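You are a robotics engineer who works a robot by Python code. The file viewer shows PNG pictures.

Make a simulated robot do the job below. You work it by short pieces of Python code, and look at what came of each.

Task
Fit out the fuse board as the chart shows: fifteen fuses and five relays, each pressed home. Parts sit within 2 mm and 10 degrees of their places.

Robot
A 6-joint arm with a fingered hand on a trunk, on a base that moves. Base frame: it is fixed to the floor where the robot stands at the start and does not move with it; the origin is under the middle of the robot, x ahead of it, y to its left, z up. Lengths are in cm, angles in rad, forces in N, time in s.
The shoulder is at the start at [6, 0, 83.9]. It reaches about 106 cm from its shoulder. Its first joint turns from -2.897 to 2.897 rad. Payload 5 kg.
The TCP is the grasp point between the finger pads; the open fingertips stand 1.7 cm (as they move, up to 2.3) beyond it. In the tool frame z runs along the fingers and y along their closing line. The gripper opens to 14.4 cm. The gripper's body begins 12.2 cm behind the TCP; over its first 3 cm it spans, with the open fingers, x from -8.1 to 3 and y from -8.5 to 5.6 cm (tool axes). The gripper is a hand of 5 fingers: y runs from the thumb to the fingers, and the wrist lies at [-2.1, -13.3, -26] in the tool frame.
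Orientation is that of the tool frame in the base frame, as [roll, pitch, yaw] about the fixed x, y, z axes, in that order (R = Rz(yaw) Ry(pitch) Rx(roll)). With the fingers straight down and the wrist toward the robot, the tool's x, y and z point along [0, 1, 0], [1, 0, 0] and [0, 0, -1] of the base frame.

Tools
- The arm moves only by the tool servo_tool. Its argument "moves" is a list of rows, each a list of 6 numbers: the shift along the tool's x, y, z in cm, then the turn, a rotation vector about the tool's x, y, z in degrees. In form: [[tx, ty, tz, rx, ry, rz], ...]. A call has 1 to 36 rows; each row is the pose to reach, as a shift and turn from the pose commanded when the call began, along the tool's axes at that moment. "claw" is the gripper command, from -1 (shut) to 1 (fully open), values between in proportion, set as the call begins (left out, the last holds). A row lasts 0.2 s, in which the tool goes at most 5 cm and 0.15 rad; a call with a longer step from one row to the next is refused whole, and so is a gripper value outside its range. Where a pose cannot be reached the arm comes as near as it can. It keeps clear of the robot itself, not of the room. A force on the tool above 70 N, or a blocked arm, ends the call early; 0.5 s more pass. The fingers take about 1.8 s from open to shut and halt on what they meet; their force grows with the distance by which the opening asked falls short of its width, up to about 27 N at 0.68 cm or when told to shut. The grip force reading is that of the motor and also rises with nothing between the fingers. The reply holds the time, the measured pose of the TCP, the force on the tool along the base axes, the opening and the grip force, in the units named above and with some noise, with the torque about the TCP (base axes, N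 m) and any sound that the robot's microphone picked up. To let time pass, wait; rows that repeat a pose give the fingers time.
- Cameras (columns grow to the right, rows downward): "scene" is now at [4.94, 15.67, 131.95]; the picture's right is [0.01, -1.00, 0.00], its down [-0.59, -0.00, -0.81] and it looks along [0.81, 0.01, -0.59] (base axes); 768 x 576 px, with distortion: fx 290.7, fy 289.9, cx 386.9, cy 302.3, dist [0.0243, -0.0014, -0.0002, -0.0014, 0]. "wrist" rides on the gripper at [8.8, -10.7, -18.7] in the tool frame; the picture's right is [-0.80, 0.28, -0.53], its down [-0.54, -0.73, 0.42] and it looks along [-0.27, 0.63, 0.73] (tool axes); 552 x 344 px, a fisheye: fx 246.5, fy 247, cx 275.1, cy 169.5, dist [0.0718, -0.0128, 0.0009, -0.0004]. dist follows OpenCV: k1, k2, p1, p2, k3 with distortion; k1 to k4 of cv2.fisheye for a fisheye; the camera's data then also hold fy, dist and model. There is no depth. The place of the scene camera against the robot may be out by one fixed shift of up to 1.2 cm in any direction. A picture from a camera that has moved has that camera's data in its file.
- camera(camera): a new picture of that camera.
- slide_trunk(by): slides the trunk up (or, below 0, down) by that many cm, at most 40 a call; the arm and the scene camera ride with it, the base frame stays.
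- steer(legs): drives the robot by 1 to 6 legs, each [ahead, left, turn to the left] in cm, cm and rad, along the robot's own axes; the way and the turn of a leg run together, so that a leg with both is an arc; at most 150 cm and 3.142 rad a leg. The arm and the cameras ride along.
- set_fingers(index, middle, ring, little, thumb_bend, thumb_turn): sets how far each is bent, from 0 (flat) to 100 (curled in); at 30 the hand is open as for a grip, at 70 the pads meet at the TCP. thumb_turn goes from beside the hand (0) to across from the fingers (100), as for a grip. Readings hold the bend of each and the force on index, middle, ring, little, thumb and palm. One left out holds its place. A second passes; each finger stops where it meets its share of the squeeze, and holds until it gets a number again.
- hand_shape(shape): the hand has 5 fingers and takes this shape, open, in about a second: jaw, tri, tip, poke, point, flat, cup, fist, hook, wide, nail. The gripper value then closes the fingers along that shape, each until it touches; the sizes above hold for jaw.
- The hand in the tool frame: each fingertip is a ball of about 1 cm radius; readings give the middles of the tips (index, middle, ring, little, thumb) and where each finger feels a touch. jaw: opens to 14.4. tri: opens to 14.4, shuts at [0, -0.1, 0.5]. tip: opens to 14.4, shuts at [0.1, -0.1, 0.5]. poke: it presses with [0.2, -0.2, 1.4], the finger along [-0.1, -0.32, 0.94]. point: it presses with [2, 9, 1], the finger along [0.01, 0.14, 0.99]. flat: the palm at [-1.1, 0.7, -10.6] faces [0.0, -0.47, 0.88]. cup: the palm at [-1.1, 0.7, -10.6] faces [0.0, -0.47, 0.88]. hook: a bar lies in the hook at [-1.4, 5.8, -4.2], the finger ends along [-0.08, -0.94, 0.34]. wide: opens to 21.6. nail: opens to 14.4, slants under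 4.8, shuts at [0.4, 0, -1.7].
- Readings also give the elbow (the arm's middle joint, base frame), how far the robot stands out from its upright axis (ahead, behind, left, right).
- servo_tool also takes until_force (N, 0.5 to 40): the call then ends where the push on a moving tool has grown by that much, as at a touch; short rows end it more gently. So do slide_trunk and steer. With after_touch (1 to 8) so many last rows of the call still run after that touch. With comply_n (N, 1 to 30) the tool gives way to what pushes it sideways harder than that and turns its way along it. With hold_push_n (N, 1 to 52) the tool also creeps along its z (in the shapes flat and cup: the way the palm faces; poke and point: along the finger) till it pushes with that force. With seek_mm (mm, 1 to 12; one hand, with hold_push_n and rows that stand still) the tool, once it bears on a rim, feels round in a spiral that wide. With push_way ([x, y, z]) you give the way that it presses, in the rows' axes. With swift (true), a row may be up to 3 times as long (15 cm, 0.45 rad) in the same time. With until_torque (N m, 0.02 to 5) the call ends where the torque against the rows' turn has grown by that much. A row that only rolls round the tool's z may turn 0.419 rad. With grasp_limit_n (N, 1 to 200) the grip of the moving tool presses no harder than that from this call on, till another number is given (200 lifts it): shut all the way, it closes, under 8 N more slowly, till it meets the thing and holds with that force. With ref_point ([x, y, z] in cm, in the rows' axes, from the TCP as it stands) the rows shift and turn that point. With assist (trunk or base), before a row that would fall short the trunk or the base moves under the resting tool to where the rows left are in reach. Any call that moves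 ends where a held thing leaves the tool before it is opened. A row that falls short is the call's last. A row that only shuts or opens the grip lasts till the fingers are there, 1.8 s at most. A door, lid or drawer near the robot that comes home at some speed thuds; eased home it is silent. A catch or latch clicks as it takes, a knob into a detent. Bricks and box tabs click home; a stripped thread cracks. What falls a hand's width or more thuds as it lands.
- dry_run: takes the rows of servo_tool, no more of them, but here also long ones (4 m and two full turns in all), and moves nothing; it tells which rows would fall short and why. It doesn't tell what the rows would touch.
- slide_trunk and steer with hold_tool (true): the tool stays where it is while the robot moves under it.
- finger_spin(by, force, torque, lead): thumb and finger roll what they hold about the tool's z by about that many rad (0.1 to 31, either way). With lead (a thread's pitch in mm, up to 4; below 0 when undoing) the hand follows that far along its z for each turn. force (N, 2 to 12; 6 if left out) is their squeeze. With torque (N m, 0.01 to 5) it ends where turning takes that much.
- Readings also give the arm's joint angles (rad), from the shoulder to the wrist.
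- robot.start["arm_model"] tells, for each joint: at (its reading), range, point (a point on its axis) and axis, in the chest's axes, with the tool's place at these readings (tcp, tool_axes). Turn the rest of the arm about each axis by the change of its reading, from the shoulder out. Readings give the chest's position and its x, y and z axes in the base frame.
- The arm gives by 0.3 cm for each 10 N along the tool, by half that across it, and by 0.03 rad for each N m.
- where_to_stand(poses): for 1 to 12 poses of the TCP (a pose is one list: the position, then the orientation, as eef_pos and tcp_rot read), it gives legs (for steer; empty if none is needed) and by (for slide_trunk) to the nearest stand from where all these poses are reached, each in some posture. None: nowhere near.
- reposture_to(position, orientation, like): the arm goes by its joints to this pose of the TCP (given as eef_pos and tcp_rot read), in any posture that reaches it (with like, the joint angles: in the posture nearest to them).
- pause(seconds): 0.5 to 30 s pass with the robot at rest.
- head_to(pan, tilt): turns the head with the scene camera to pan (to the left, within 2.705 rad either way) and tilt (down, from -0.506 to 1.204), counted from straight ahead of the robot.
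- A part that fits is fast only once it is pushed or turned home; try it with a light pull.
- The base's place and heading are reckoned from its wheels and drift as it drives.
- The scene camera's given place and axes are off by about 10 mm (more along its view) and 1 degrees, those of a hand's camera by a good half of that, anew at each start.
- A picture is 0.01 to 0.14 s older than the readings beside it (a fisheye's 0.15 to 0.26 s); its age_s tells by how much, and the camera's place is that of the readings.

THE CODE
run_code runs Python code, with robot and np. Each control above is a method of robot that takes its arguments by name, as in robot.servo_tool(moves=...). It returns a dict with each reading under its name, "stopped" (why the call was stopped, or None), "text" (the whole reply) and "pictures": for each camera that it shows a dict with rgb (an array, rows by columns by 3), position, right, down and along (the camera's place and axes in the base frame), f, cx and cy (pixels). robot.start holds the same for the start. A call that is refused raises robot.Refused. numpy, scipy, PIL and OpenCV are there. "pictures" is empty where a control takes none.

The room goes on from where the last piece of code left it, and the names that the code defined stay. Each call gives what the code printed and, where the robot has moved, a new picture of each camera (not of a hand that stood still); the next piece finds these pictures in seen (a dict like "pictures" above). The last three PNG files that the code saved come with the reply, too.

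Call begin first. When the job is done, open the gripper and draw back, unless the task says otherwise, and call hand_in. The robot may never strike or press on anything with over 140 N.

Request:
begin()

```text
The code runs in /workdir/runs/start0.
clock: 0.0
eef_pos: [36.96, -14.44, 118.06]
tcp_rot: [3.142, -0.001, 1.57]
ft_force: [0.0, -0.6, 0.8]
wrist_torque: [0.0, -0.02, 0.01]
finger_gap: 14.38
finger_force: 0.1
shape: jaw
bend: [30.0, 30.0, 30.0, 30.0, 30.0, 97.0]
finger forces: [0.0, 0.0, 0.0, 0.1, 0.1, 0.0]
fingertips: [[0.81, 8.07, 0.51], [-1.63, 8.24, 0.61], [-3.86, 8.27, 0.03], [-6.05, 8.0, -2.56], [0.05, -8.31, 0.26]]
joint angles: [0.759, -0.342, 0.0, 1.34, -0.236, 2.005, -1.283]
elbow: [0.24, 5.37, 118.66]
trunk travel left (down, up): [-24.8, 34.2]
robot x, y, heading: [-0.12, -0.23, 0.002]
stands out: [47.7, 31.9, 31.9, 31.9]
chest position: [0.1, 0.06, 83.86]
chest axes: [[1.0, 0.0, 0.0], [0.0, 1.0, -0.0002], [0.0, 0.0002, 1.0]]
head pan, tilt: [0.007, 0.63]
at 0 s; pictures: scene, wrist
```

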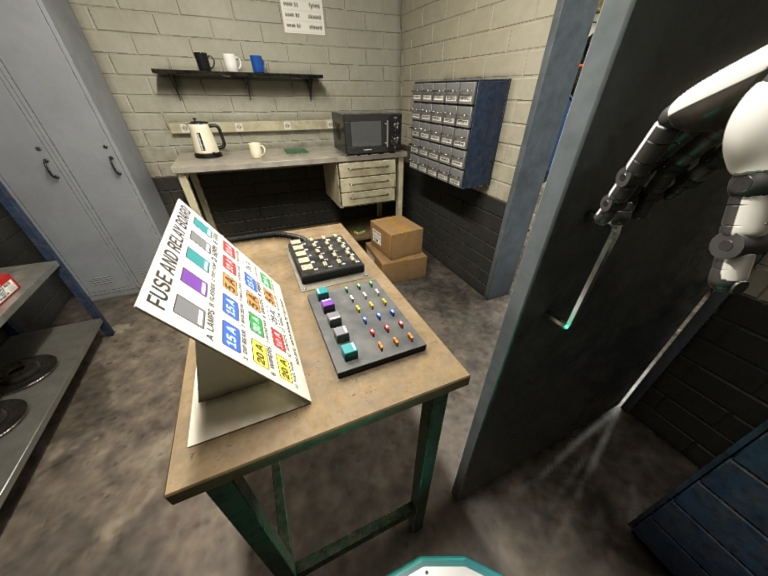

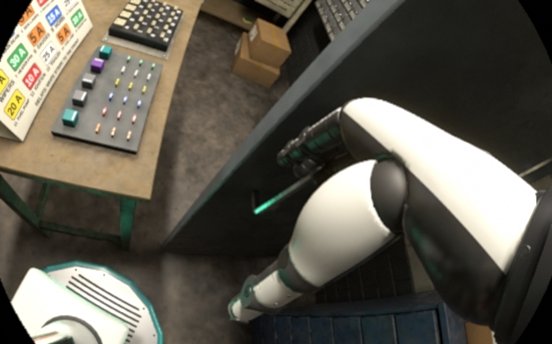

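```python
import pprint, time, os
s=robot.start
for k,v in s.items():
    if k=='pictures':
        for c,p in v.items():
            print(c,{kk:(vv if kk!='rgb' else vv.shape) for kk,vv in p.items()})
    else:
        print(k, v)
print(os.getcwd(), os.listdir('.'))
print([m for m in dir(robot) if not m.startswith('_')])
```

```text
stopped None
text clock: 0.0
eef_pos: [36.96, -14.44, 118.06]
tcp_rot: [3.142, -0.001, 1.57]
ft_force: [0.0, -0.6, 0.8]
wrist_torque: [0.0, -0.02, 0.01]
finger_gap: 14.38
finger_force: 0.1
shape: jaw
bend: [30.0, 30.0, 30.0, 30.0, 30.0, 97.0]
finger forces: [0.0, 0.0, 0.0, 0.1, 0.1, 0.0]
fingertips: [[0.81, 8.07, 0.51], [-1.63, 8.24, 0.61], [-3.86, 8.27, 0.03], [-6.05, 8.0, -2.56], [0.05, -8.31, 0.26]]
joint angles: [0.759, -0.342, 0.0, 1.34, -0.236, 2.005, -1.283]
elbow: [0.24, 5.37, 118.66]
trunk travel left (down, up): [-24.8, 34.2]
robot x, y, heading: [-0.12, -0.23, 0.002]
stands out: [47.7, 31.9, 31.9, 31.9]
chest position: [0.1, 0.06, 83.86]
chest axes: [[1.0, 0.0, 0.0], [0.0, 1.0, -0.0002], [0.0, 0.0002, 1.0]]
head pan, tilt: [0.007, 0.63]
clock 0.0
eef_pos [36.96, -14.44, 118.06]
tcp_rot [3.142, -0.001, 1.57]
ft_force [0.0, -0.6, 0.8]
wrist_torque [0.0, -0.02, 0.01]
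finger_gap 14.38
finger_force 0.1
shape jaw
bend [30.0, 30.0, 30.0, 30.0, 30.0, 97.0]
finger forces [0.0, 0.0, 0.0, 0.1, 0.1, 0.0]
fingertips [[0.81, 8.07, 0.51], [-1.63, 8.24, 0.61], [-3.86, 8.27, 0.03], [-6.05, 8.0, -2.56], [0.05, -8.31, 0.26]]
joint angles [0.759, -0.342, 0.0, 1.34, -0.236, 2.005, -1.283]
elbow [0.24, 5.37, 118.66]
trunk travel left (down, up) [-24.8, 34.2]
robot x, y, heading [-0.12, -0.23, 0.002]
stands out [47.7, 31.9, 31.9, 31.9]
chest position [0.1, 0.06, 83.86]
chest axes [[1.0, 0.0, 0.0], [0.0, 1.0, -0.0002], [0.0, 0.0002, 1.0]]
head pan, tilt [0.007, 0.63]
scene {'position': array([  4.94,  15.67, 131.95]), 'right': array([ 6.4e-03, -1.0e+00,  2.0e-04]), 'down': array([-0.5895, -0.0039, -0.8078]), 'along': array([ 0.8078,  0.0051, -0.5895]), 'f': 290.7, 'cx': 386.9, 'cy': 302.3, 'fy': 289.9, 'dist': array([ 0.0243, -0.0014, -0.0002, -0.0014,  0.    ]), 'model': 'radial', 'age_s': 0.021, 'rgb': (576, 768, 3)}
wrist {'position': array([ 26.32,  -5.76, 136.64]), 'right': array([ 0.2838, -0.7968,  0.5336]), 'down': array([-0.7257, -0.5421, -0.4237]), 'along': array([ 0.6268, -0.267 , -0.732 ]), 'f': 246.5, 'cx': 275.1, 'cy': 169.5, 'fy': 247.0, 'dist': array([ 0.0718, -0.0128,  0.0009, -0.0004]), 'model': 'fisheye', 'age_s': 0.195, 'rgb': (344, 552, 3)}
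arm_model {'at': [0.75922, -0.34174, 0.0, 1.33989, -0.23597, 2.00503, -1.28229], 'range': [[-2.86234, 2.86234], [-1.46608, 2.05949], [0.0, 0.0], [0.03491, 2.56563], [-2.86234, 2.86234], [-2.86234, 2.86234], [-3.00197, 3.00197]], 'point': [[6.0, -0.01, -17.14], [6.0, -0.01, 0.02], [3.42, 2.43, 10.02], [0.08, 5.6, 34.66], [6.54, -0.54, 45.07], [23.55, -16.68, 60.18], [27.77, -16.68, 54.59]], 'axis': [[0.0, 0.0002, -1.0], [0.6883, 0.7254, 0.0001], [0.0, 0.0, 0.0], [0.6883, 0.7254, 0.0001], [0.6097, -0.5786, 0.5417], [0.964, 0.2459, 0.1009], [0.6023, 0.0002, -0.7983]], 'slides': [False, False, False, False, False, False, False], 'tcp': [36.9, -14.54, 34.17], 'tool_axes': [[0.0005, 1.0, 0.0006], [1.0, -0.0005, 0.0006], [0.0006, 0.0006, -1.0]]}
/workdir/runs/start0 ['now.json', '.link', '.new', '.mark', '.shown', 'printed.txt', 'pics']
['Refused', 'start']
at 0 s; pictures: none, as the robot has not moved
```

```python
from PIL import Image
import cv2
from scipy.spatial.transform import Rotation as Rot
def save(a,name): Image.fromarray(a).save(name)
def crop(p,x0,y0,x1,y1,k=4,name='c.png'):
    a=p['rgb'] if isinstance(p,dict) else p
    b=cv2.resize(a[y0:y1,x0:x1],None,fx=k,fy=k,interpolation=cv2.INTER_CUBIC)
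    save(b,name); return b
P=robot.start['pictures']
crop(P['scene'],130,180,480,450,4,'a.png')
print(os.listdir('pics'))
```

```text
['001_scene.png', '000_scene.png', '000_wrist.json', '000_scene.json', '001_wrist.json', '001_wrist.png', '000_wrist.png', '001_scene.json']
at 0 s; pictures: a.png
```

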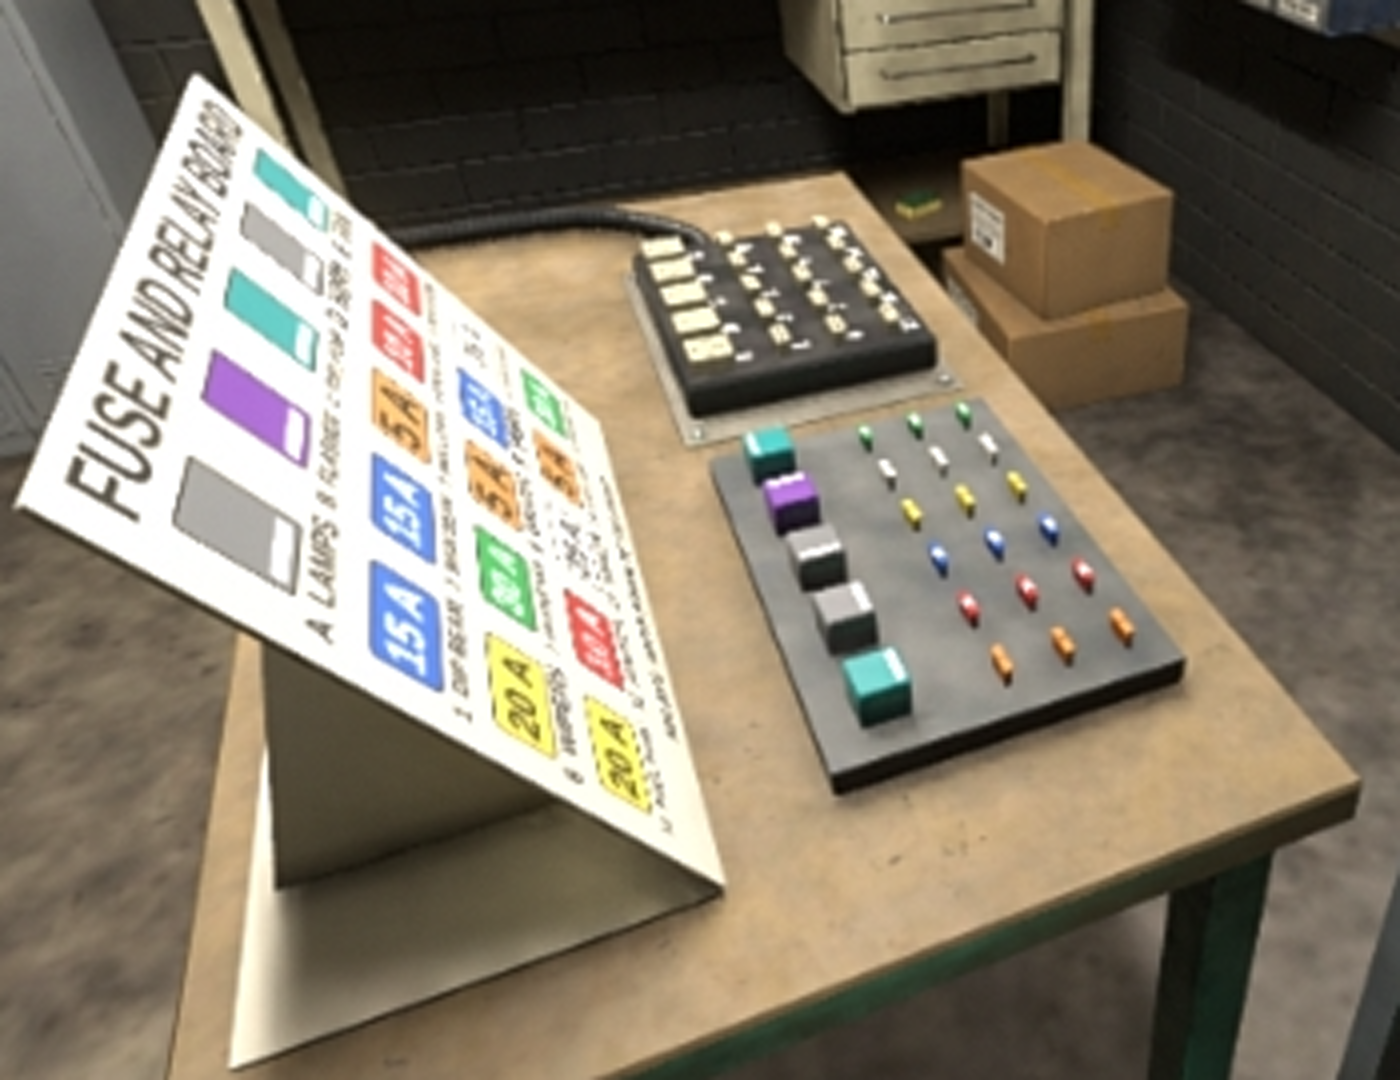

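```python
def KD(p):
    K=np.array([[p['f'],0,p['cx']],[0,p['fy'],p['cy']],[0,0,1.]]); return K,np.array(p['dist'],float)
def camR(p):
    M=np.stack([p['right'],p['down'],p['along']],1).astype(float)
    U,_,Vt=np.linalg.svd(M); return U@Vt
def undist(p,uv):
    K,D=KD(p); uv=np.array(uv,float).reshape(-1,1,2)
    if p['model']=='fisheye': n=cv2.fisheye.undistortPoints(uv,K,D.reshape(4,1))
    else: n=cv2.undistortPointsIter(uv,K,D,None,None,(3,100,1e-9))
    n=n.reshape(-1,2); d=np.c_[n,np.ones(len(n))]
    return d/np.linalg.norm(d,axis=1,keepdims=True)
def rays(p,uv): return undist(p,uv)@camR(p).T
def projc(p,c):
    K,D=KD(p); c=np.array(c,float).reshape(-1,3)
    if p['model']=='fisheye':
        r=np.hypot(c[:,0],c[:,1])+1e-12; th=np.arctan2(r,c[:,2])
        td=th*(1+D[0]*th**2+D[1]*th**4+D[2]*th**6+D[3]*th**8)
        return np.c_[K[0,0]*td*c[:,0]/r+K[0,2],K[1,1]*td*c[:,1]/r+K[1,2]]
    x=c[:,0]/c[:,2]; y=c[:,1]/c[:,2]; r2=x*x+y*y
    k=1+D[0]*r2+D[1]*r2*r2+D[4]*r2**3
    xd=x*k+2*D[2]*x*y+D[3]*(r2+2*x*x); yd=y*k+D[2]*(r2+2*y*y)+2*D[3]*x*y
    return np.c_[K[0,0]*xd+K[0,2],K[1,1]*yd+K[1,2]]
def proj(p,X): return projc(p,(np.array(X,float).reshape(-1,3)-p['position'])@camR(p))
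def onz(p,uv,z):
    d=rays(p,uv); t=(z-p['position'][2])/d[:,2]; return p['position']+d*t[:,None]
def tri(obs):
    A=np.zeros((3,3)); b=np.zeros(3)
    for p,uv in obs:
        d=rays(p,[uv])[0]; M=np.eye(3)-np.outer(d,d); A+=M; b+=M@p['position']
    X=np.linalg.solve(A,b)
    return X,[np.round(proj(p,X)[0]-uv,1) for p,uv in obs]
np.set_printoptions(precision=2,suppress=True,linewidth=160)
S,W=P['scene'],P['wrist']
print(tri([(S,(469.5,375)),(W,(151,198))]))
print(tri([(S,(426,345)),(W,(137,151))]))
print(tri([(S,(339,375)),(W,(51,133))]))
print('door bottom', tri([(S,(455,499)),(W,(161,246))]))
print(onz(S,[(455,499),(620,407),(630,523),(700,575),(486,298)],0))
for z in (72,76):print(onz(S,[(469.5,375),(165,497),(340,223),(310,402),(188,446)],z))
crop(W,0,0,276,344,3,'b.png');
```

```text
(array([44.89, -1.09, 84.31]), [array([-0.4, -0.4]), array([0.1, 0.5])])
(array([51.51,  7.29, 86.26]), [array([-0., -0.]), array([0. , 0.1])])
(array([43.36, 25.45, 85.75]), [array([0.2, 0.2]), array([-0. , -0.3])])
door bottom (array([ 55.68, -12.04,  -5.94]), [array([-0.9, -1. ]), array([0.2, 0.8])])
[[  53.16  -11.14    0.  ]
 [  95.68 -102.8     0.  ]
 [  46.54  -74.78    0.  ]
 [  32.89  -88.03    0.  ]
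 [ 192.    -60.94    0.  ]]
[[ 55.09  -5.5   72.  ]
 [ 27.24  55.64  72.  ]
 [162.03  42.76  72.  ]
 [ 46.78  34.13  72.  ]
 [ 36.42  56.8   72.  ]]
[[ 51.74  -4.09  76.  ]
 [ 25.75  52.97  76.  ]
 [151.55  40.95  76.  ]
 [ 43.99  32.9   76.  ]
 [ 34.32  54.06  76.  ]]
at 0 s; pictures: b.png
```

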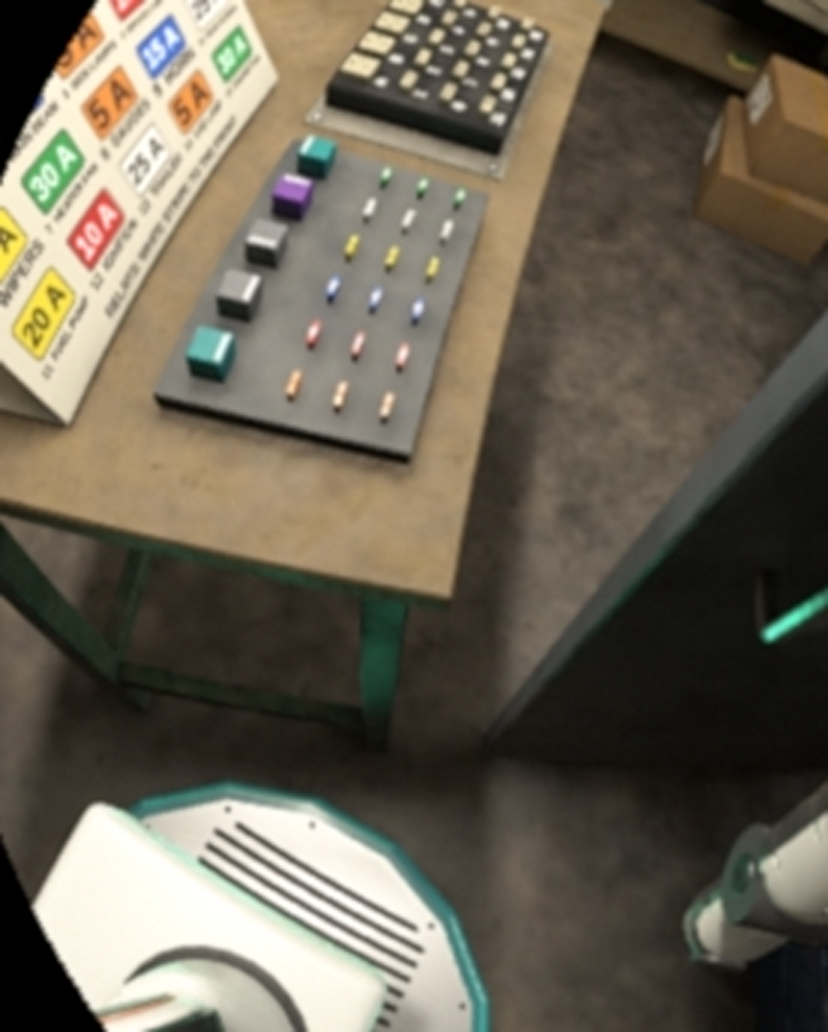

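```python
looks={}
ims=[]
for pan,tilt in [(1.2,0.6),(2.4,0.6),(-1.2,0.6),(-2.4,0.6)]:
    r=robot.head_to(pan=pan,tilt=tilt)
    p=robot.camera(camera='scene')['pictures']['scene']; looks[pan]=p; ims.append(p['rgb'])
save(np.vstack([np.hstack(ims[:2]),np.hstack(ims[2:])]),'a.png')
r=robot.head_to(pan=0.3,tilt=0.7)
print(r['text'], r['pictures'].keys())
```

```text
clock: 11.6
eef_pos: [36.96, -14.44, 118.06]
tcp_rot: [3.142, -0.001, 1.57]
ft_force: [0.0, -1.1, -0.4]
wrist_torque: [-0.01, 0.0, 0.0]
finger_gap: 14.38
finger_force: 0.0
shape: jaw
bend: [30.0, 30.0, 30.0, 30.0, 30.0, 97.0]
finger forces: [0.0, 0.0, 0.0, 0.1, 0.0, 0.0]
fingertips: [[0.81, 8.07, 0.51], [-1.63, 8.24, 0.61], [-3.86, 8.27, 0.03], [-6.05, 8.0, -2.56], [0.05, -8.31, 0.26]]
joint angles: [0.759, -0.342, 0.0, 1.34, -0.236, 2.005, -1.283]
elbow: [0.24, 5.37, 118.66]
trunk travel left (down, up): [-24.8, 34.2]
robot x, y, heading: [-0.12, -0.23, 0.002]
stands out: [47.7, 31.9, 31.9, 31.9]
chest position: [0.1, 0.06, 83.86]
chest axes: [[1.0, 0.0, 0.0], [0.0, 1.0, -0.0002], [0.0, 0.0002, 1.0]]
head pan, tilt: [0.3, 0.7] dict_keys([])
at 12 s; pictures: scene, wrist, a.png
```

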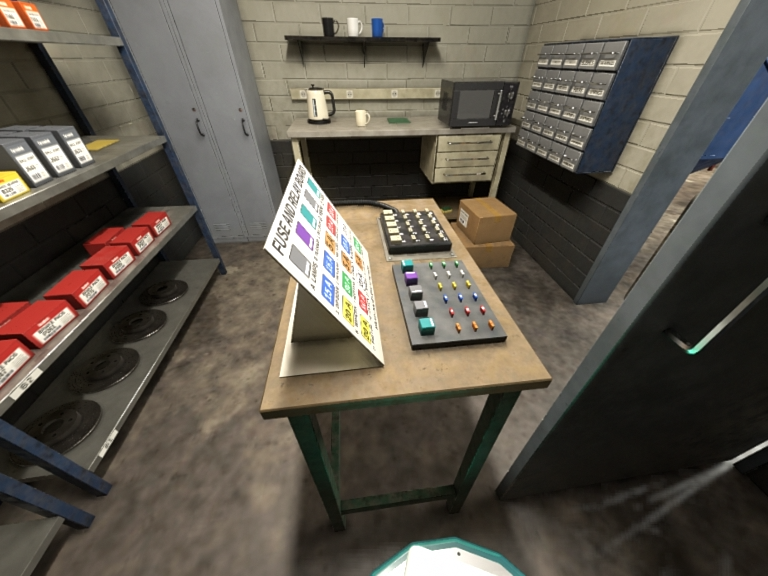

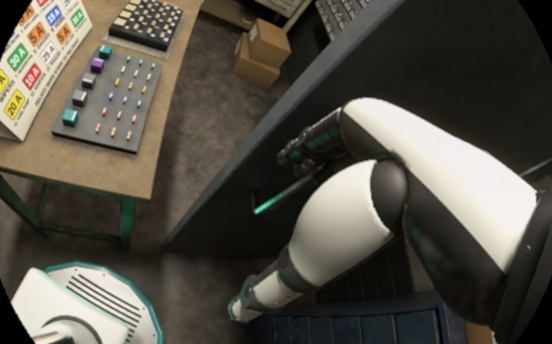

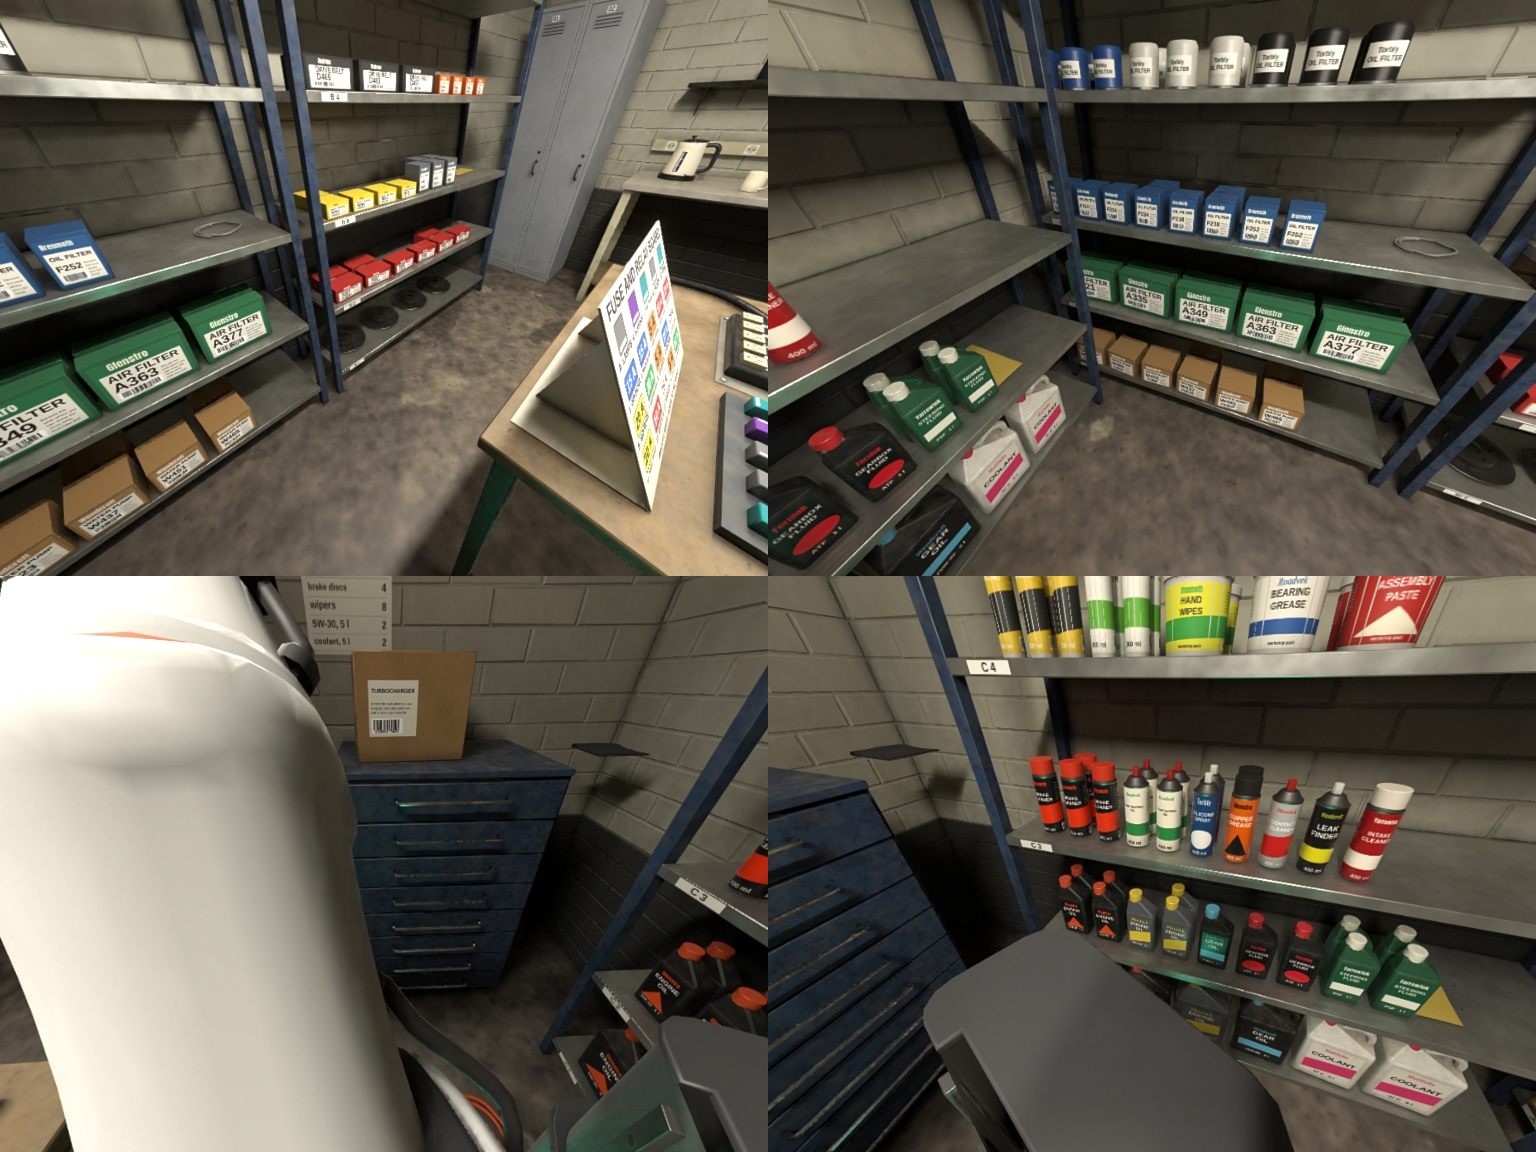

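```python
S1=seen['scene']; print({k:v for k,v in S1.items() if k!='rgb'})
print('table',onz(S1,[(551,378),(261,409),(436,197),(383,365),(280,376)],84.5))
print('tray',onz(S1,[(506,336),(411,345),(392,260),(458,255)],86))
print('board',onz(S1,[(453,241),(388,248),(380,211),(430,207)],88))
print('door',onz(S1,[(497,499),(733,463)],0))
print('chart top', tri([(S1,(264,246)),(S,(134,305)),(looks[1.2],(598,297))]), tri([(S1,(299,159)),(S,(179,198)),(looks[1.2],(658,220))]))
crop(S1,240,140,560,400,4,'a.png');
```

```text
{'position': array([  4.1 ,  18.72, 131.19]), 'right': array([ 0.3 , -0.96,  0.  ]), 'down': array([-0.62, -0.19, -0.76]), 'along': array([ 0.73,  0.23, -0.64]), 'f': 290.7, 'cx': 386.9, 'cy': 302.3, 'fy': 289.9, 'dist': array([ 0.02, -0.  , -0.  , -0.  ,  0.  ]), 'model': 'radial', 'age_s': 0.049}
table [[ 44.88  -1.21  84.5 ]
 [ 23.25  47.32  84.5 ]
 [131.31  35.64  84.5 ]
 [ 38.3   30.08  84.5 ]
 [ 30.1   48.05  84.5 ]]
tray [[52.14  7.2  86.  ]
 [43.73 25.78 86.  ]
 [74.03 38.76 86.  ]
 [82.52 20.72 86.  ]]
board [[ 86.95  23.07  88.  ]
 [ 76.98  40.88  88.  ]
 [101.94  51.57  88.  ]
 [111.02  34.77  88.  ]]
door [[  52.64  -10.79    0.  ]
 [  96.15 -103.21    0.  ]]
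chart top (array([ 30.73,  43.25, 113.15]), [array([-1.7, -1.8]), array([-0.9, -3.9]), array([-1.6,  5.6])]) (array([ 67.55,  59.47, 113.1 ]), [array([-0.4, -0.4]), array([0.5, 0.3]), array([0. , 0.2])])
at 12 s; pictures: a.png
```

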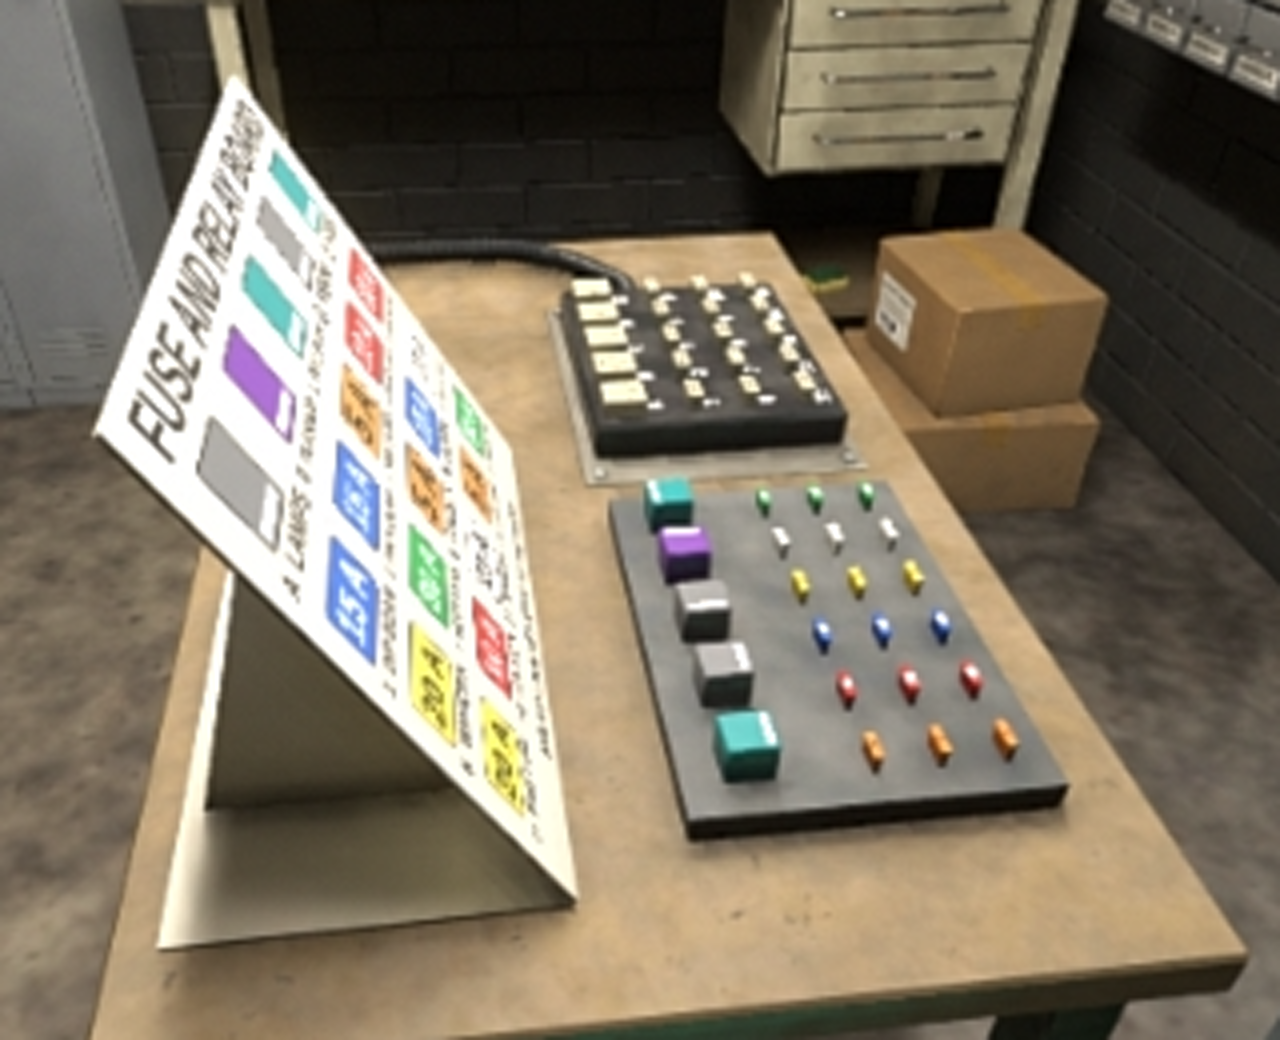

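```python
th=np.radians(23.5); U=np.array([np.cos(th),np.sin(th),0]); V=np.array([-np.sin(th),np.cos(th),0]); RT=np.stack([U,V,[0,0,1]],1)
def T(X): return np.array(X)@RT
print('shelf',T(onz(S1,[(224,273),(105,494),(90,525)],0)))
print('shelf2',T(onz(looks[1.2],[(326,403),(340,392),(482,290)],0)))
print('shelf3',T(onz(looks[2.4],[(1100-768,403),(1375-768,484),(1404-768,497)],0)))
print('lockers',T(onz(looks[1.2],[(490,262),(546,283),(578,300)],0)),T(onz(S1,[(215,243),(272,240)],0)))
print('boxes',T(onz(S1,[(510,266),(480,267)],0)),T(onz(S,[(426,276),(392,283)],0)))
print('door frame',T(onz(S1,[(577,304),(605,301),(497,499),(733,463)],0)))
print('legs',T(onz(S1,[(340,531),(455,513)],0)))
print('table',T(onz(S1,[(551,378),(261,409),(436,197)],84.5)))
print('bench top',T(onz(S1,[(288,135),(517,128)],90)))
print('cab',T(onz(S,[(630,523),(700,575)],0)))
print('back shelf',T(onz(looks[-1.2],[(543,1053-576),(495,990-576)],0)))
def topdown(p,z,u0,u1,v0,v1,k):
    us=np.arange(u1,u0,-1/k); vs=np.arange(v1,v0,-1/k)
    vv,uu=np.meshgrid(vs,us); X=uu[...,None]*U+vv[...,None]*V+np.array([0,0,z])
    c=(X.reshape(-1,3)-p['position'])@camR(p); uv=projc(p,c); uv[c[:,2]<0.25*np.linalg.norm(c,axis=1)]=-10
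    uv=uv.reshape(uu.shape+(2,)).astype(np.float32)
    return cv2.remap(p['rgb'],uv[...,0],uv[...,1],cv2.INTER_CUBIC)
a=topdown(S1,0,-50,300,-180,180,3)
for u in range(-50,301,50): cv2.line(a,(0,(300-u)*3),(1080,(300-u)*3),(255,255,0),1); cv2.putText(a,str(u),(0,(300-u)*3-3),0,0.5,(255,255,0))
for v in range(-150,151,50): cv2.line(a,((180-v)*3,0),((180-v)*3,1050),(255,255,0),1); cv2.putText(a,str(v),((180-v)*3,1040),0,0.5,(255,255,0))
save(a,'a.png')
crop(S1,150,60,600,330,3,'b.png');
```

```text
shelf [[215.49 121.69   0.  ]
 [ 63.47 118.83   0.  ]
 [ 53.75 117.93   0.  ]]
shelf2 [[ 54.64 117.21   0.  ]
 [ 64.26 117.71   0.  ]
 [216.25 118.09   0.  ]]
shelf3 [[-70.37 104.8    0.  ]
 [ 56.2  118.12   0.  ]
 [ 65.84 117.34   0.  ]]
lockers [[269.98 140.37   0.  ]
 [266.96  84.33   0.  ]
 [257.33  55.58   0.  ]] [[266.43 144.54   0.  ]
 [267.23  94.71   0.  ]]
boxes [[ 200.6  -106.95    0.  ]
 [ 201.94  -82.14    0.  ]] [[ 199.71 -105.72    0.  ]
 [ 200.93  -73.56    0.  ]]
door frame [[ 149.5  -131.83    0.  ]
 [ 150.42 -152.83    0.  ]
 [  43.97  -30.89    0.  ]
 [  47.01 -132.99    0.  ]]
legs [[ 40.75  29.08   0.  ]
 [ 41.33 -13.51   0.  ]]
table [[ 40.67 -19.    84.5 ]
 [ 40.19  34.12  84.5 ]
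 [134.63 -19.67  84.5 ]]
bench top [[ 240.44   56.71   90.  ]
 [ 247.02 -106.93   90.  ]]
cab [[ 12.87 -87.13   0.  ]
 [ -4.94 -93.84   0.  ]]
back shelf [[-68.64 -52.88   0.  ]
 [-58.92 -83.39   0.  ]]
at 12 s; pictures: a.png, b.png
```

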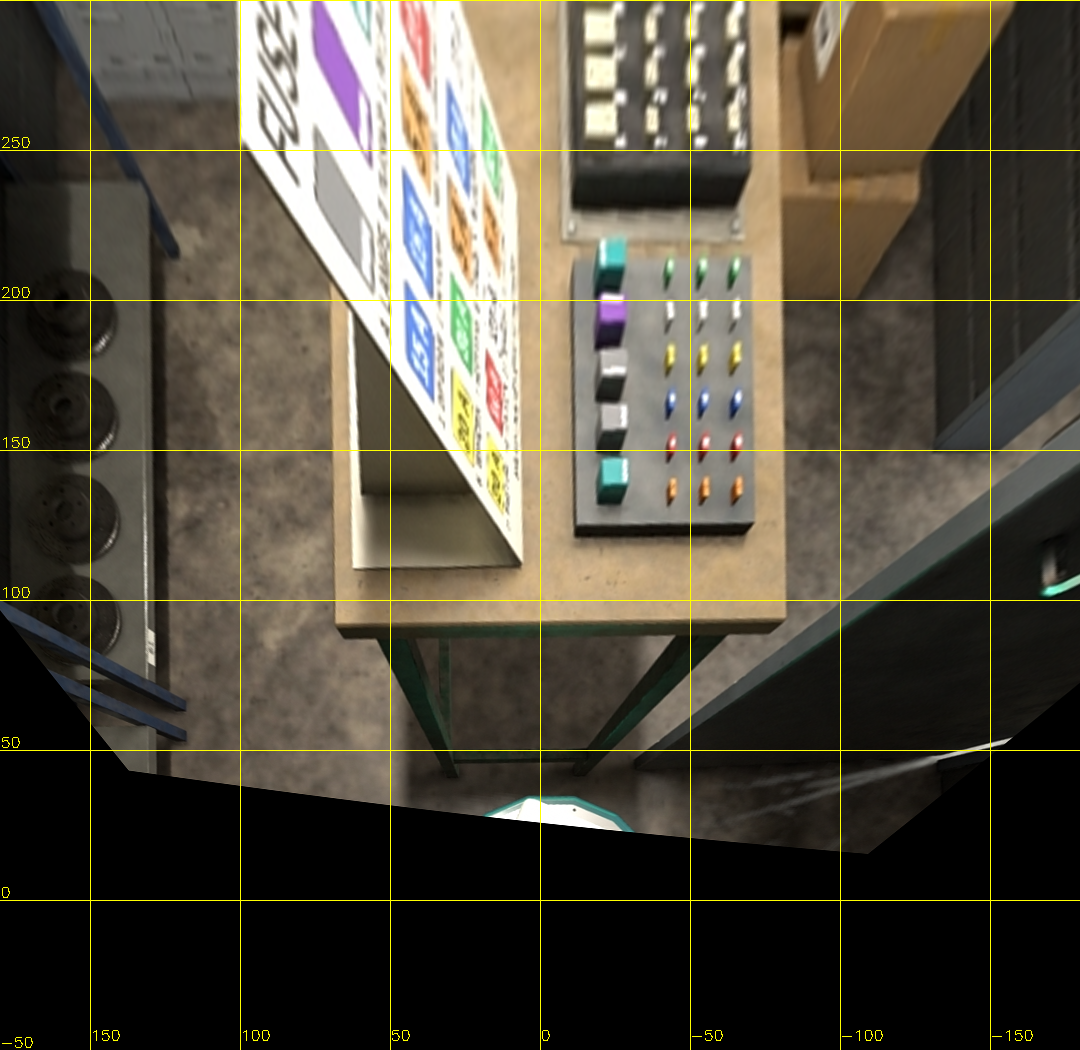

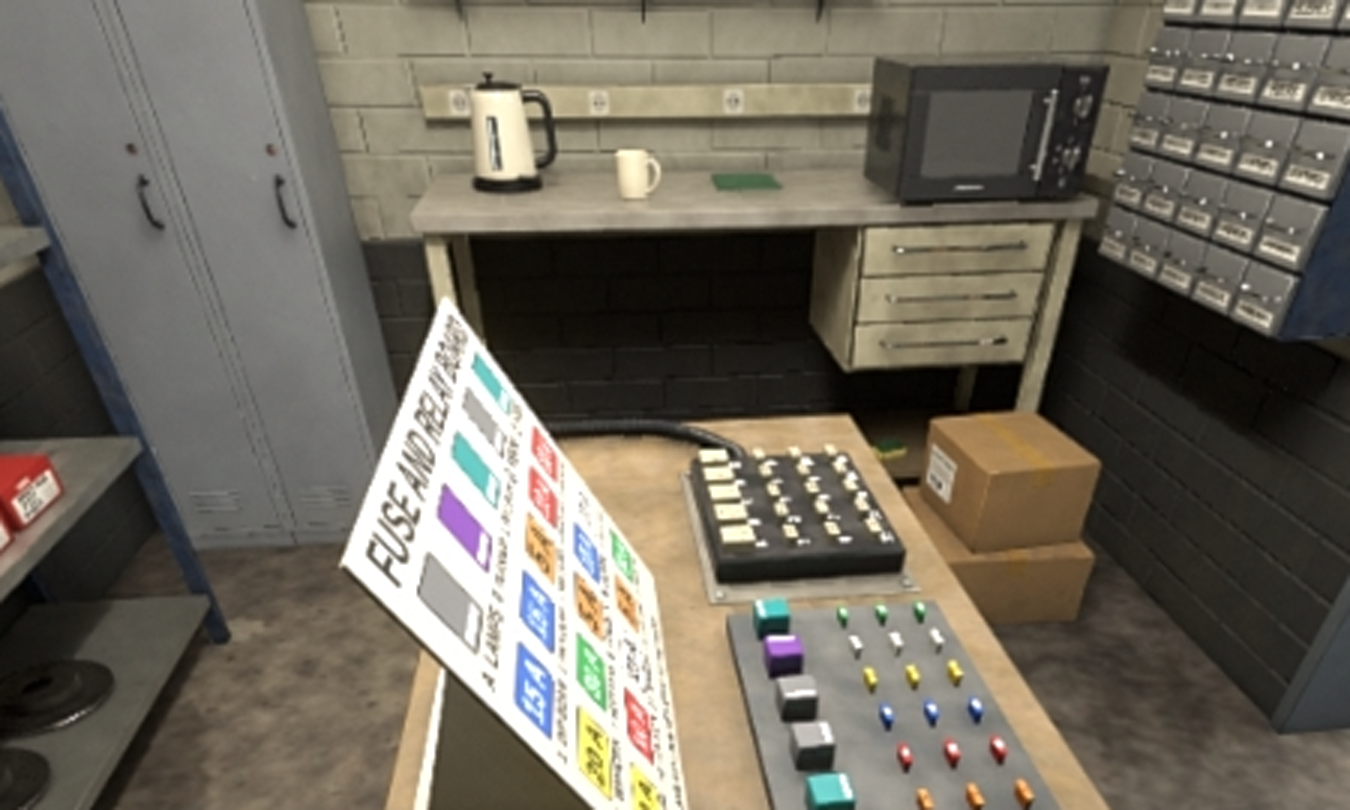

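```python
def brief(r,keys=('clock','eef_pos','tcp_rot','ft_force','finger_gap','finger_force','robot x, y, heading','stands out','joint angles')):
    print('stopped:',r.get('stopped'),'|',' | '.join(f"{k}={r[k]}" for k in keys if k in r))
r=robot.slide_trunk(by=12); brief(r)
r=robot.steer(legs=[[-10,4,0],[0,0,0.408]]); brief(r)
r=robot.steer(legs=[[0,68,0]]); brief(r)
r=robot.head_to(pan=0.0,tilt=0.75)
```

```text
stopped: None | clock=13.6 | eef_pos=[36.91, -14.51, 129.93] | tcp_rot=[3.142, -0.001, 1.57] | ft_force=[0.5, 0.5, -0.3] | finger_gap=14.38 | finger_force=0.0 | robot x, y, heading=[-0.12, -0.23, 0.002] | stands out=[47.7, 31.9, 31.9, 31.9] | joint angles=[0.757, -0.342, 0.0, 1.34, -0.236, 2.005, -1.281]
stopped: None | clock=15.9 | eef_pos=[29.49, 4.9, 130.09] | tcp_rot=[3.141, 0.004, 1.966] | ft_force=[-0.1, -0.1, 0.0] | finger_gap=14.37 | finger_force=0.0 | robot x, y, heading=[-10.51, 3.93, 0.395] | stands out=[47.7, 31.9, 31.9, 31.9] | joint angles=[0.756, -0.34, 0.0, 1.337, -0.241, 2.005, -1.281]
stopped: None | clock=19.8 | eef_pos=[2.27, 68.46, 129.99] | tcp_rot=[-3.141, -0.001, 1.964] | ft_force=[0.0, 0.8, -0.2] | finger_gap=14.37 | finger_force=0.1 | robot x, y, heading=[-37.24, 67.87, 0.396] | stands out=[47.7, 31.9, 31.9, 31.9] | joint angles=[0.757, -0.34, 0.0, 1.339, -0.237, 2.005, -1.281]
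at 21 s; pictures: scene, wrist
```

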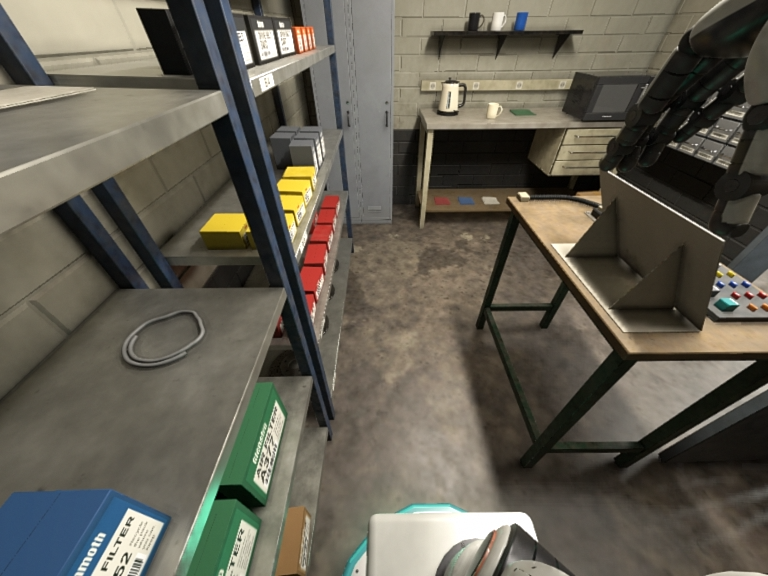

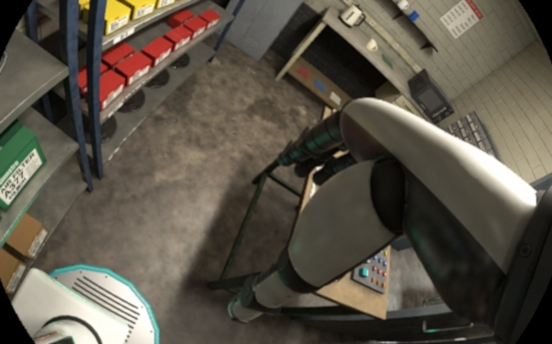

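```python
def rob(X,r):
    x,y,h=r['robot x, y, heading']; c,s=np.cos(h),np.sin(h)
    X=np.array(X)-[x,y,0]; return X@np.array([[c,-s,0],[s,c,0],[0,0,1]])
S2=seen['scene']
print('shelf',rob(onz(S2,[(330,440),(335,420),(353,252)],0),r))
print('table',rob(onz(S2,[(626,355),(507,197)],84.5),r))
print('legs',rob(onz(S2,[(521,466),(477,329)],0),r))
print('bench',rob(onz(S2,[(421,227),(391,224)],0),r))
print(rob(S2['position'],r))
```

```text
shelf [[ 60.87  42.19   0.  ]
 [ 70.5   41.09   0.  ]
 [221.88  44.59   0.  ]]
table [[ 47.35 -42.71  84.5 ]
 [139.47 -42.01  84.5 ]]
legs [[ 49.55 -44.47   0.  ]
 [130.93 -43.85   0.  ]]
bench [[266.41 -19.29   0.  ]
 [272.63  10.42   0.  ]]
[  4.1   15.46 142.63]
at 21 s; pictures: none, as the robot has not moved
```

```python
r=robot.steer(legs=[[0,0,0.01],[90,0,0]]); brief(r)
```

```text
stopped: None | clock=26.0 | eef_pos=[83.73, 105.23, 130.08] | tcp_rot=[-3.141, 0.0, 1.982] | ft_force=[0.4, -0.5, -0.7] | finger_gap=14.37 | finger_force=0.1 | robot x, y, heading=[43.88, 103.94, 0.413] | stands out=[47.7, 31.9, 31.9, 31.9] | joint angles=[0.757, -0.34, 0.0, 1.337, -0.237, 2.007, -1.281]
at 26 s; pictures: scene, wrist
```

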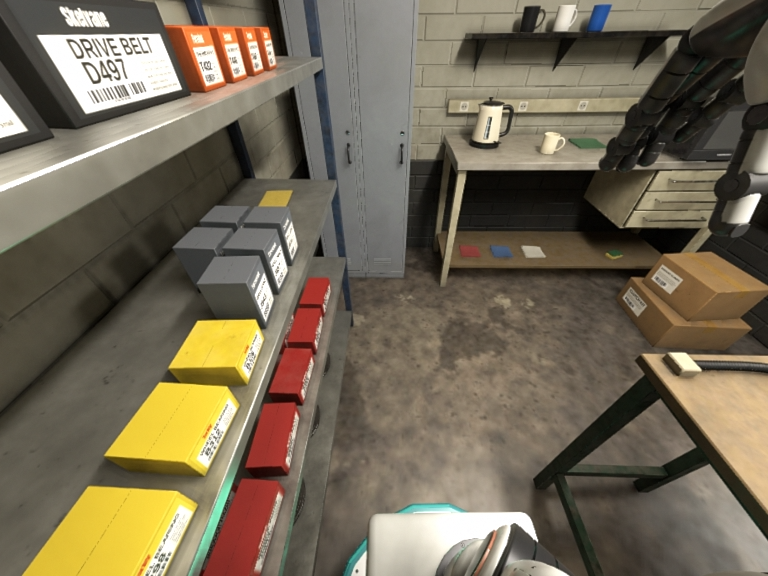

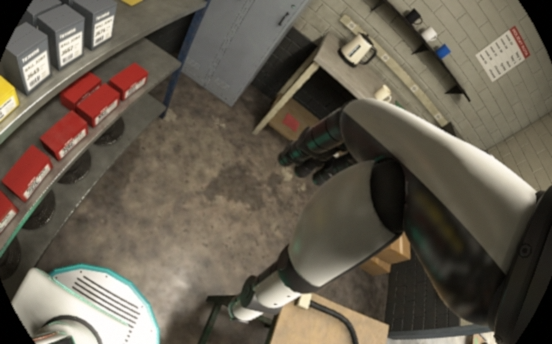

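```python
S2=seen['scene']
print('shelf',rob(onz(S2,[(353,326)],0),r))
print('table',rob(onz(S2,[(640,355),(768,356)],84.5),r))
print('bench',rob(onz(S2,[(443,287),(404,278)],0),r),rob(onz(S2,[(457,167)],88),r))
print('boxes',rob(onz(S2,[(655,346),(619,302),(724,349)],0),r))
r=robot.steer(legs=[[95,-2,0]]); brief(r)
r=robot.steer(legs=[[0,-15,0],[0,0,-1.571]]); brief(r)
```

```text
shelf [[133.97  37.44   0.  ]]
table [[ 47.72 -46.24  84.5 ]
 [ 47.67 -75.74  84.5 ]]
bench [[174.06 -27.69   0.  ]
 [185.14   1.53   0.  ]] [[170.79 -23.11  88.  ]]
boxes [[ 117.72 -148.69    0.  ]
 [ 157.2  -150.11    0.  ]
 [ 115.71 -187.41    0.  ]]
stopped: None | clock=31.1 | eef_pos=[172.96, 140.52, 130.06] | tcp_rot=[3.141, 0.0, 1.971] | ft_force=[0.1, -0.4, 0.4] | finger_gap=14.37 | finger_force=0.0 | robot x, y, heading=[133.52, 139.43, 0.403] | stands out=[47.7, 31.9, 31.9, 31.9] | joint angles=[0.757, -0.34, 0.0, 1.337, -0.237, 2.007, -1.281]
stopped: None | clock=36.1 | eef_pos=[141.03, 85.69, 129.97] | tcp_rot=[3.14, -0.002, 0.416] | ft_force=[-0.9, -0.3, -0.9] | finger_gap=14.37 | finger_force=0.0 | robot x, y, heading=[139.47, 125.27, -1.153] | stands out=[47.7, 31.9, 31.9, 31.9] | joint angles=[0.759, -0.34, 0.0, 1.339, -0.236, 2.007, -1.283]
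at 36 s; pictures: scene, wrist
```

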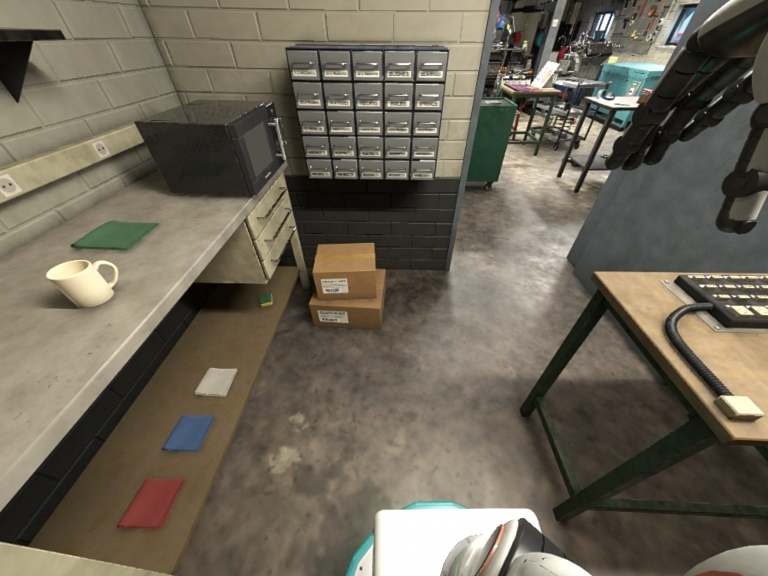

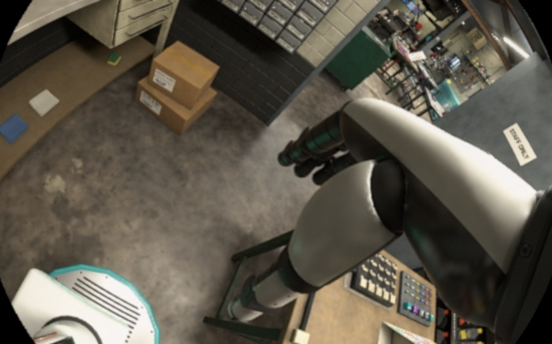

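```python
S2=seen['scene']
print('table',rob(onz(S2,[(592,272),(733,440)],84.5),r))
print('boxes',rob(onz(S2,[(313,326),(381,329),(386,290)],0),r))
print('wall',rob(onz(S2,[(448,271)],0),r), 'door',rob(onz(S2,[(568,259),(580,282)],0),r))
print('bench',rob(onz(S2,[(306,290)],0),r))
print('wall cab',rob(onz(S2,[(309,180),(434,180)],90),r))
```

```text
table [[ 80.79 -51.6   84.5 ]
 [ 27.79 -50.52  84.5 ]]
boxes [[133.94  63.95   0.  ]
 [131.18  19.11   0.  ]
 [170.41  15.86   0.  ]]
wall [[194.04 -34.47   0.  ]] door [[ 210.41 -138.46    0.  ]
 [ 179.49 -133.58    0.  ]]
bench [[170.47  75.89   0.  ]]
wall cab [[146.3   52.37  90.  ]
 [146.56  -7.38  90.  ]]
at 36 s; pictures: none, as the robot has not moved
```

```python
r=robot.steer(legs=[[85,-5,0],[25,-17,0],[17,-28,0]]); brief(r)
r=robot.steer(legs=[[0,0,-1.571],[0,0,-1.571]]); brief(r)
r=robot.head_to(pan=0.6,tilt=0.8)
```

```text
stopped: None | clock=44.3 | eef_pos=[144.65, -52.05, 129.97] | tcp_rot=[-3.141, 0.0, 0.4] | ft_force=[-0.9, 0.8, 0.1] | finger_gap=14.37 | finger_force=0.1 | robot x, y, heading=[144.15, -12.16, -1.172] | stands out=[47.7, 31.9, 31.9, 31.9] | joint angles=[0.757, -0.34, 0.0, 1.339, -0.237, 2.005, -1.281]
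stopped: None | clock=52.2 | eef_pos=[142.52, 27.23, 130.01] | tcp_rot=[3.14, -0.002, -2.738] | ft_force=[-0.1, -0.1, -0.8] | finger_gap=14.37 | finger_force=0.0 | robot x, y, heading=[143.23, -12.11, 1.973] | stands out=[47.7, 31.9, 31.9, 31.9] | joint angles=[0.759, -0.34, 0.0, 1.339, -0.236, 2.007, -1.283]
at 54 s; pictures: scene, wrist
```

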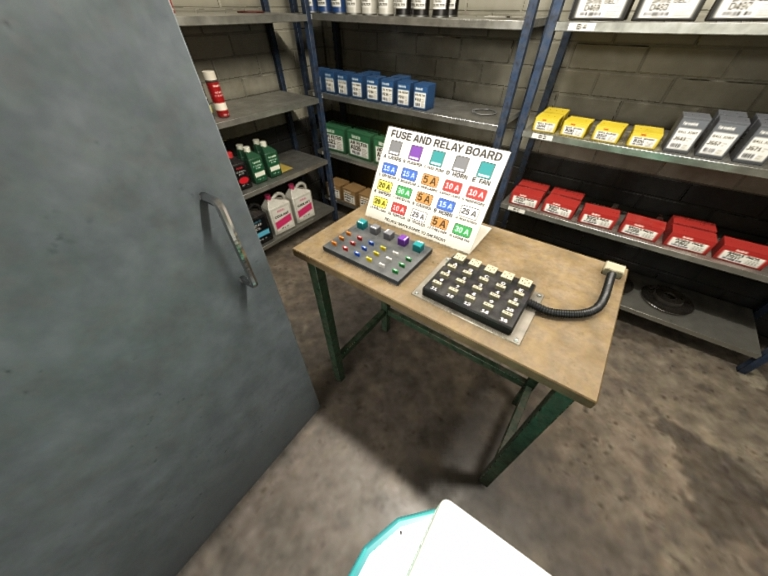

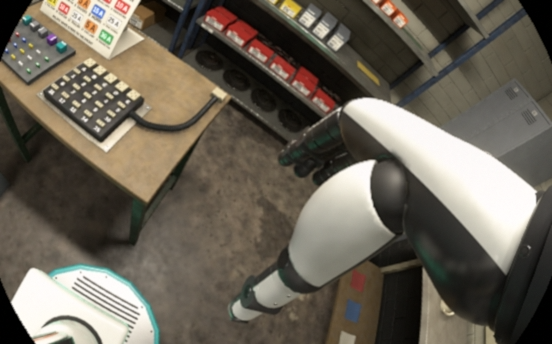

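```python
S3=seen['scene']; W3=seen['wrist']
print('table',rob(onz(S3,[(293,250),(597,402),(628,266)],84.5),r))
print('door',rob(onz(S3,[(319,409),(180,574)],0),r))
print('legs',rob(onz(S3,[(340,381),(486,487)],0),r))
print('tray',rob(onz(S3,[(322,247),(396,282),(433,251)],86),r))
print('board',rob(onz(S3,[(423,290),(509,331),(536,285)],88),r))
# handle on door plane
dA,dB=onz(S3,[(319,409),(180,574)],0); n=np.cross(dB-dA,[0,0,1]); n/=np.linalg.norm(n)
for uv in [(205,198),(243,281),(172,0)]:
    d=rays(S3,[uv])[0]; t=(dA-S3['position'])@n/(d@n); print(rob(S3['position']+t*d,r))
crop(S3,300,110,580,350,5,'a.png');
```

```text
table [[ 50.59  92.15  84.5 ]
 [ 48.78   0.76  84.5 ]
 [103.23  -0.37  84.5 ]]
door [[ 35.13  84.79   0.  ]
 [-35.13  83.49   0.  ]]
legs [[52.77 86.28  0.  ]
 [50.09  3.63  0.  ]]
tray [[55.88 83.74 86.  ]
 [55.14 54.19 86.  ]
 [74.57 52.49 86.  ]]
board [[54.64 45.19 88.  ]
 [53.71 21.47 88.  ]
 [73.82 20.58 88.  ]]
[ 28.52  84.66 113.52]
[28.13 84.66 90.89]
[ 37.29  84.83 141.4 ]
at 54 s; pictures: a.png
```

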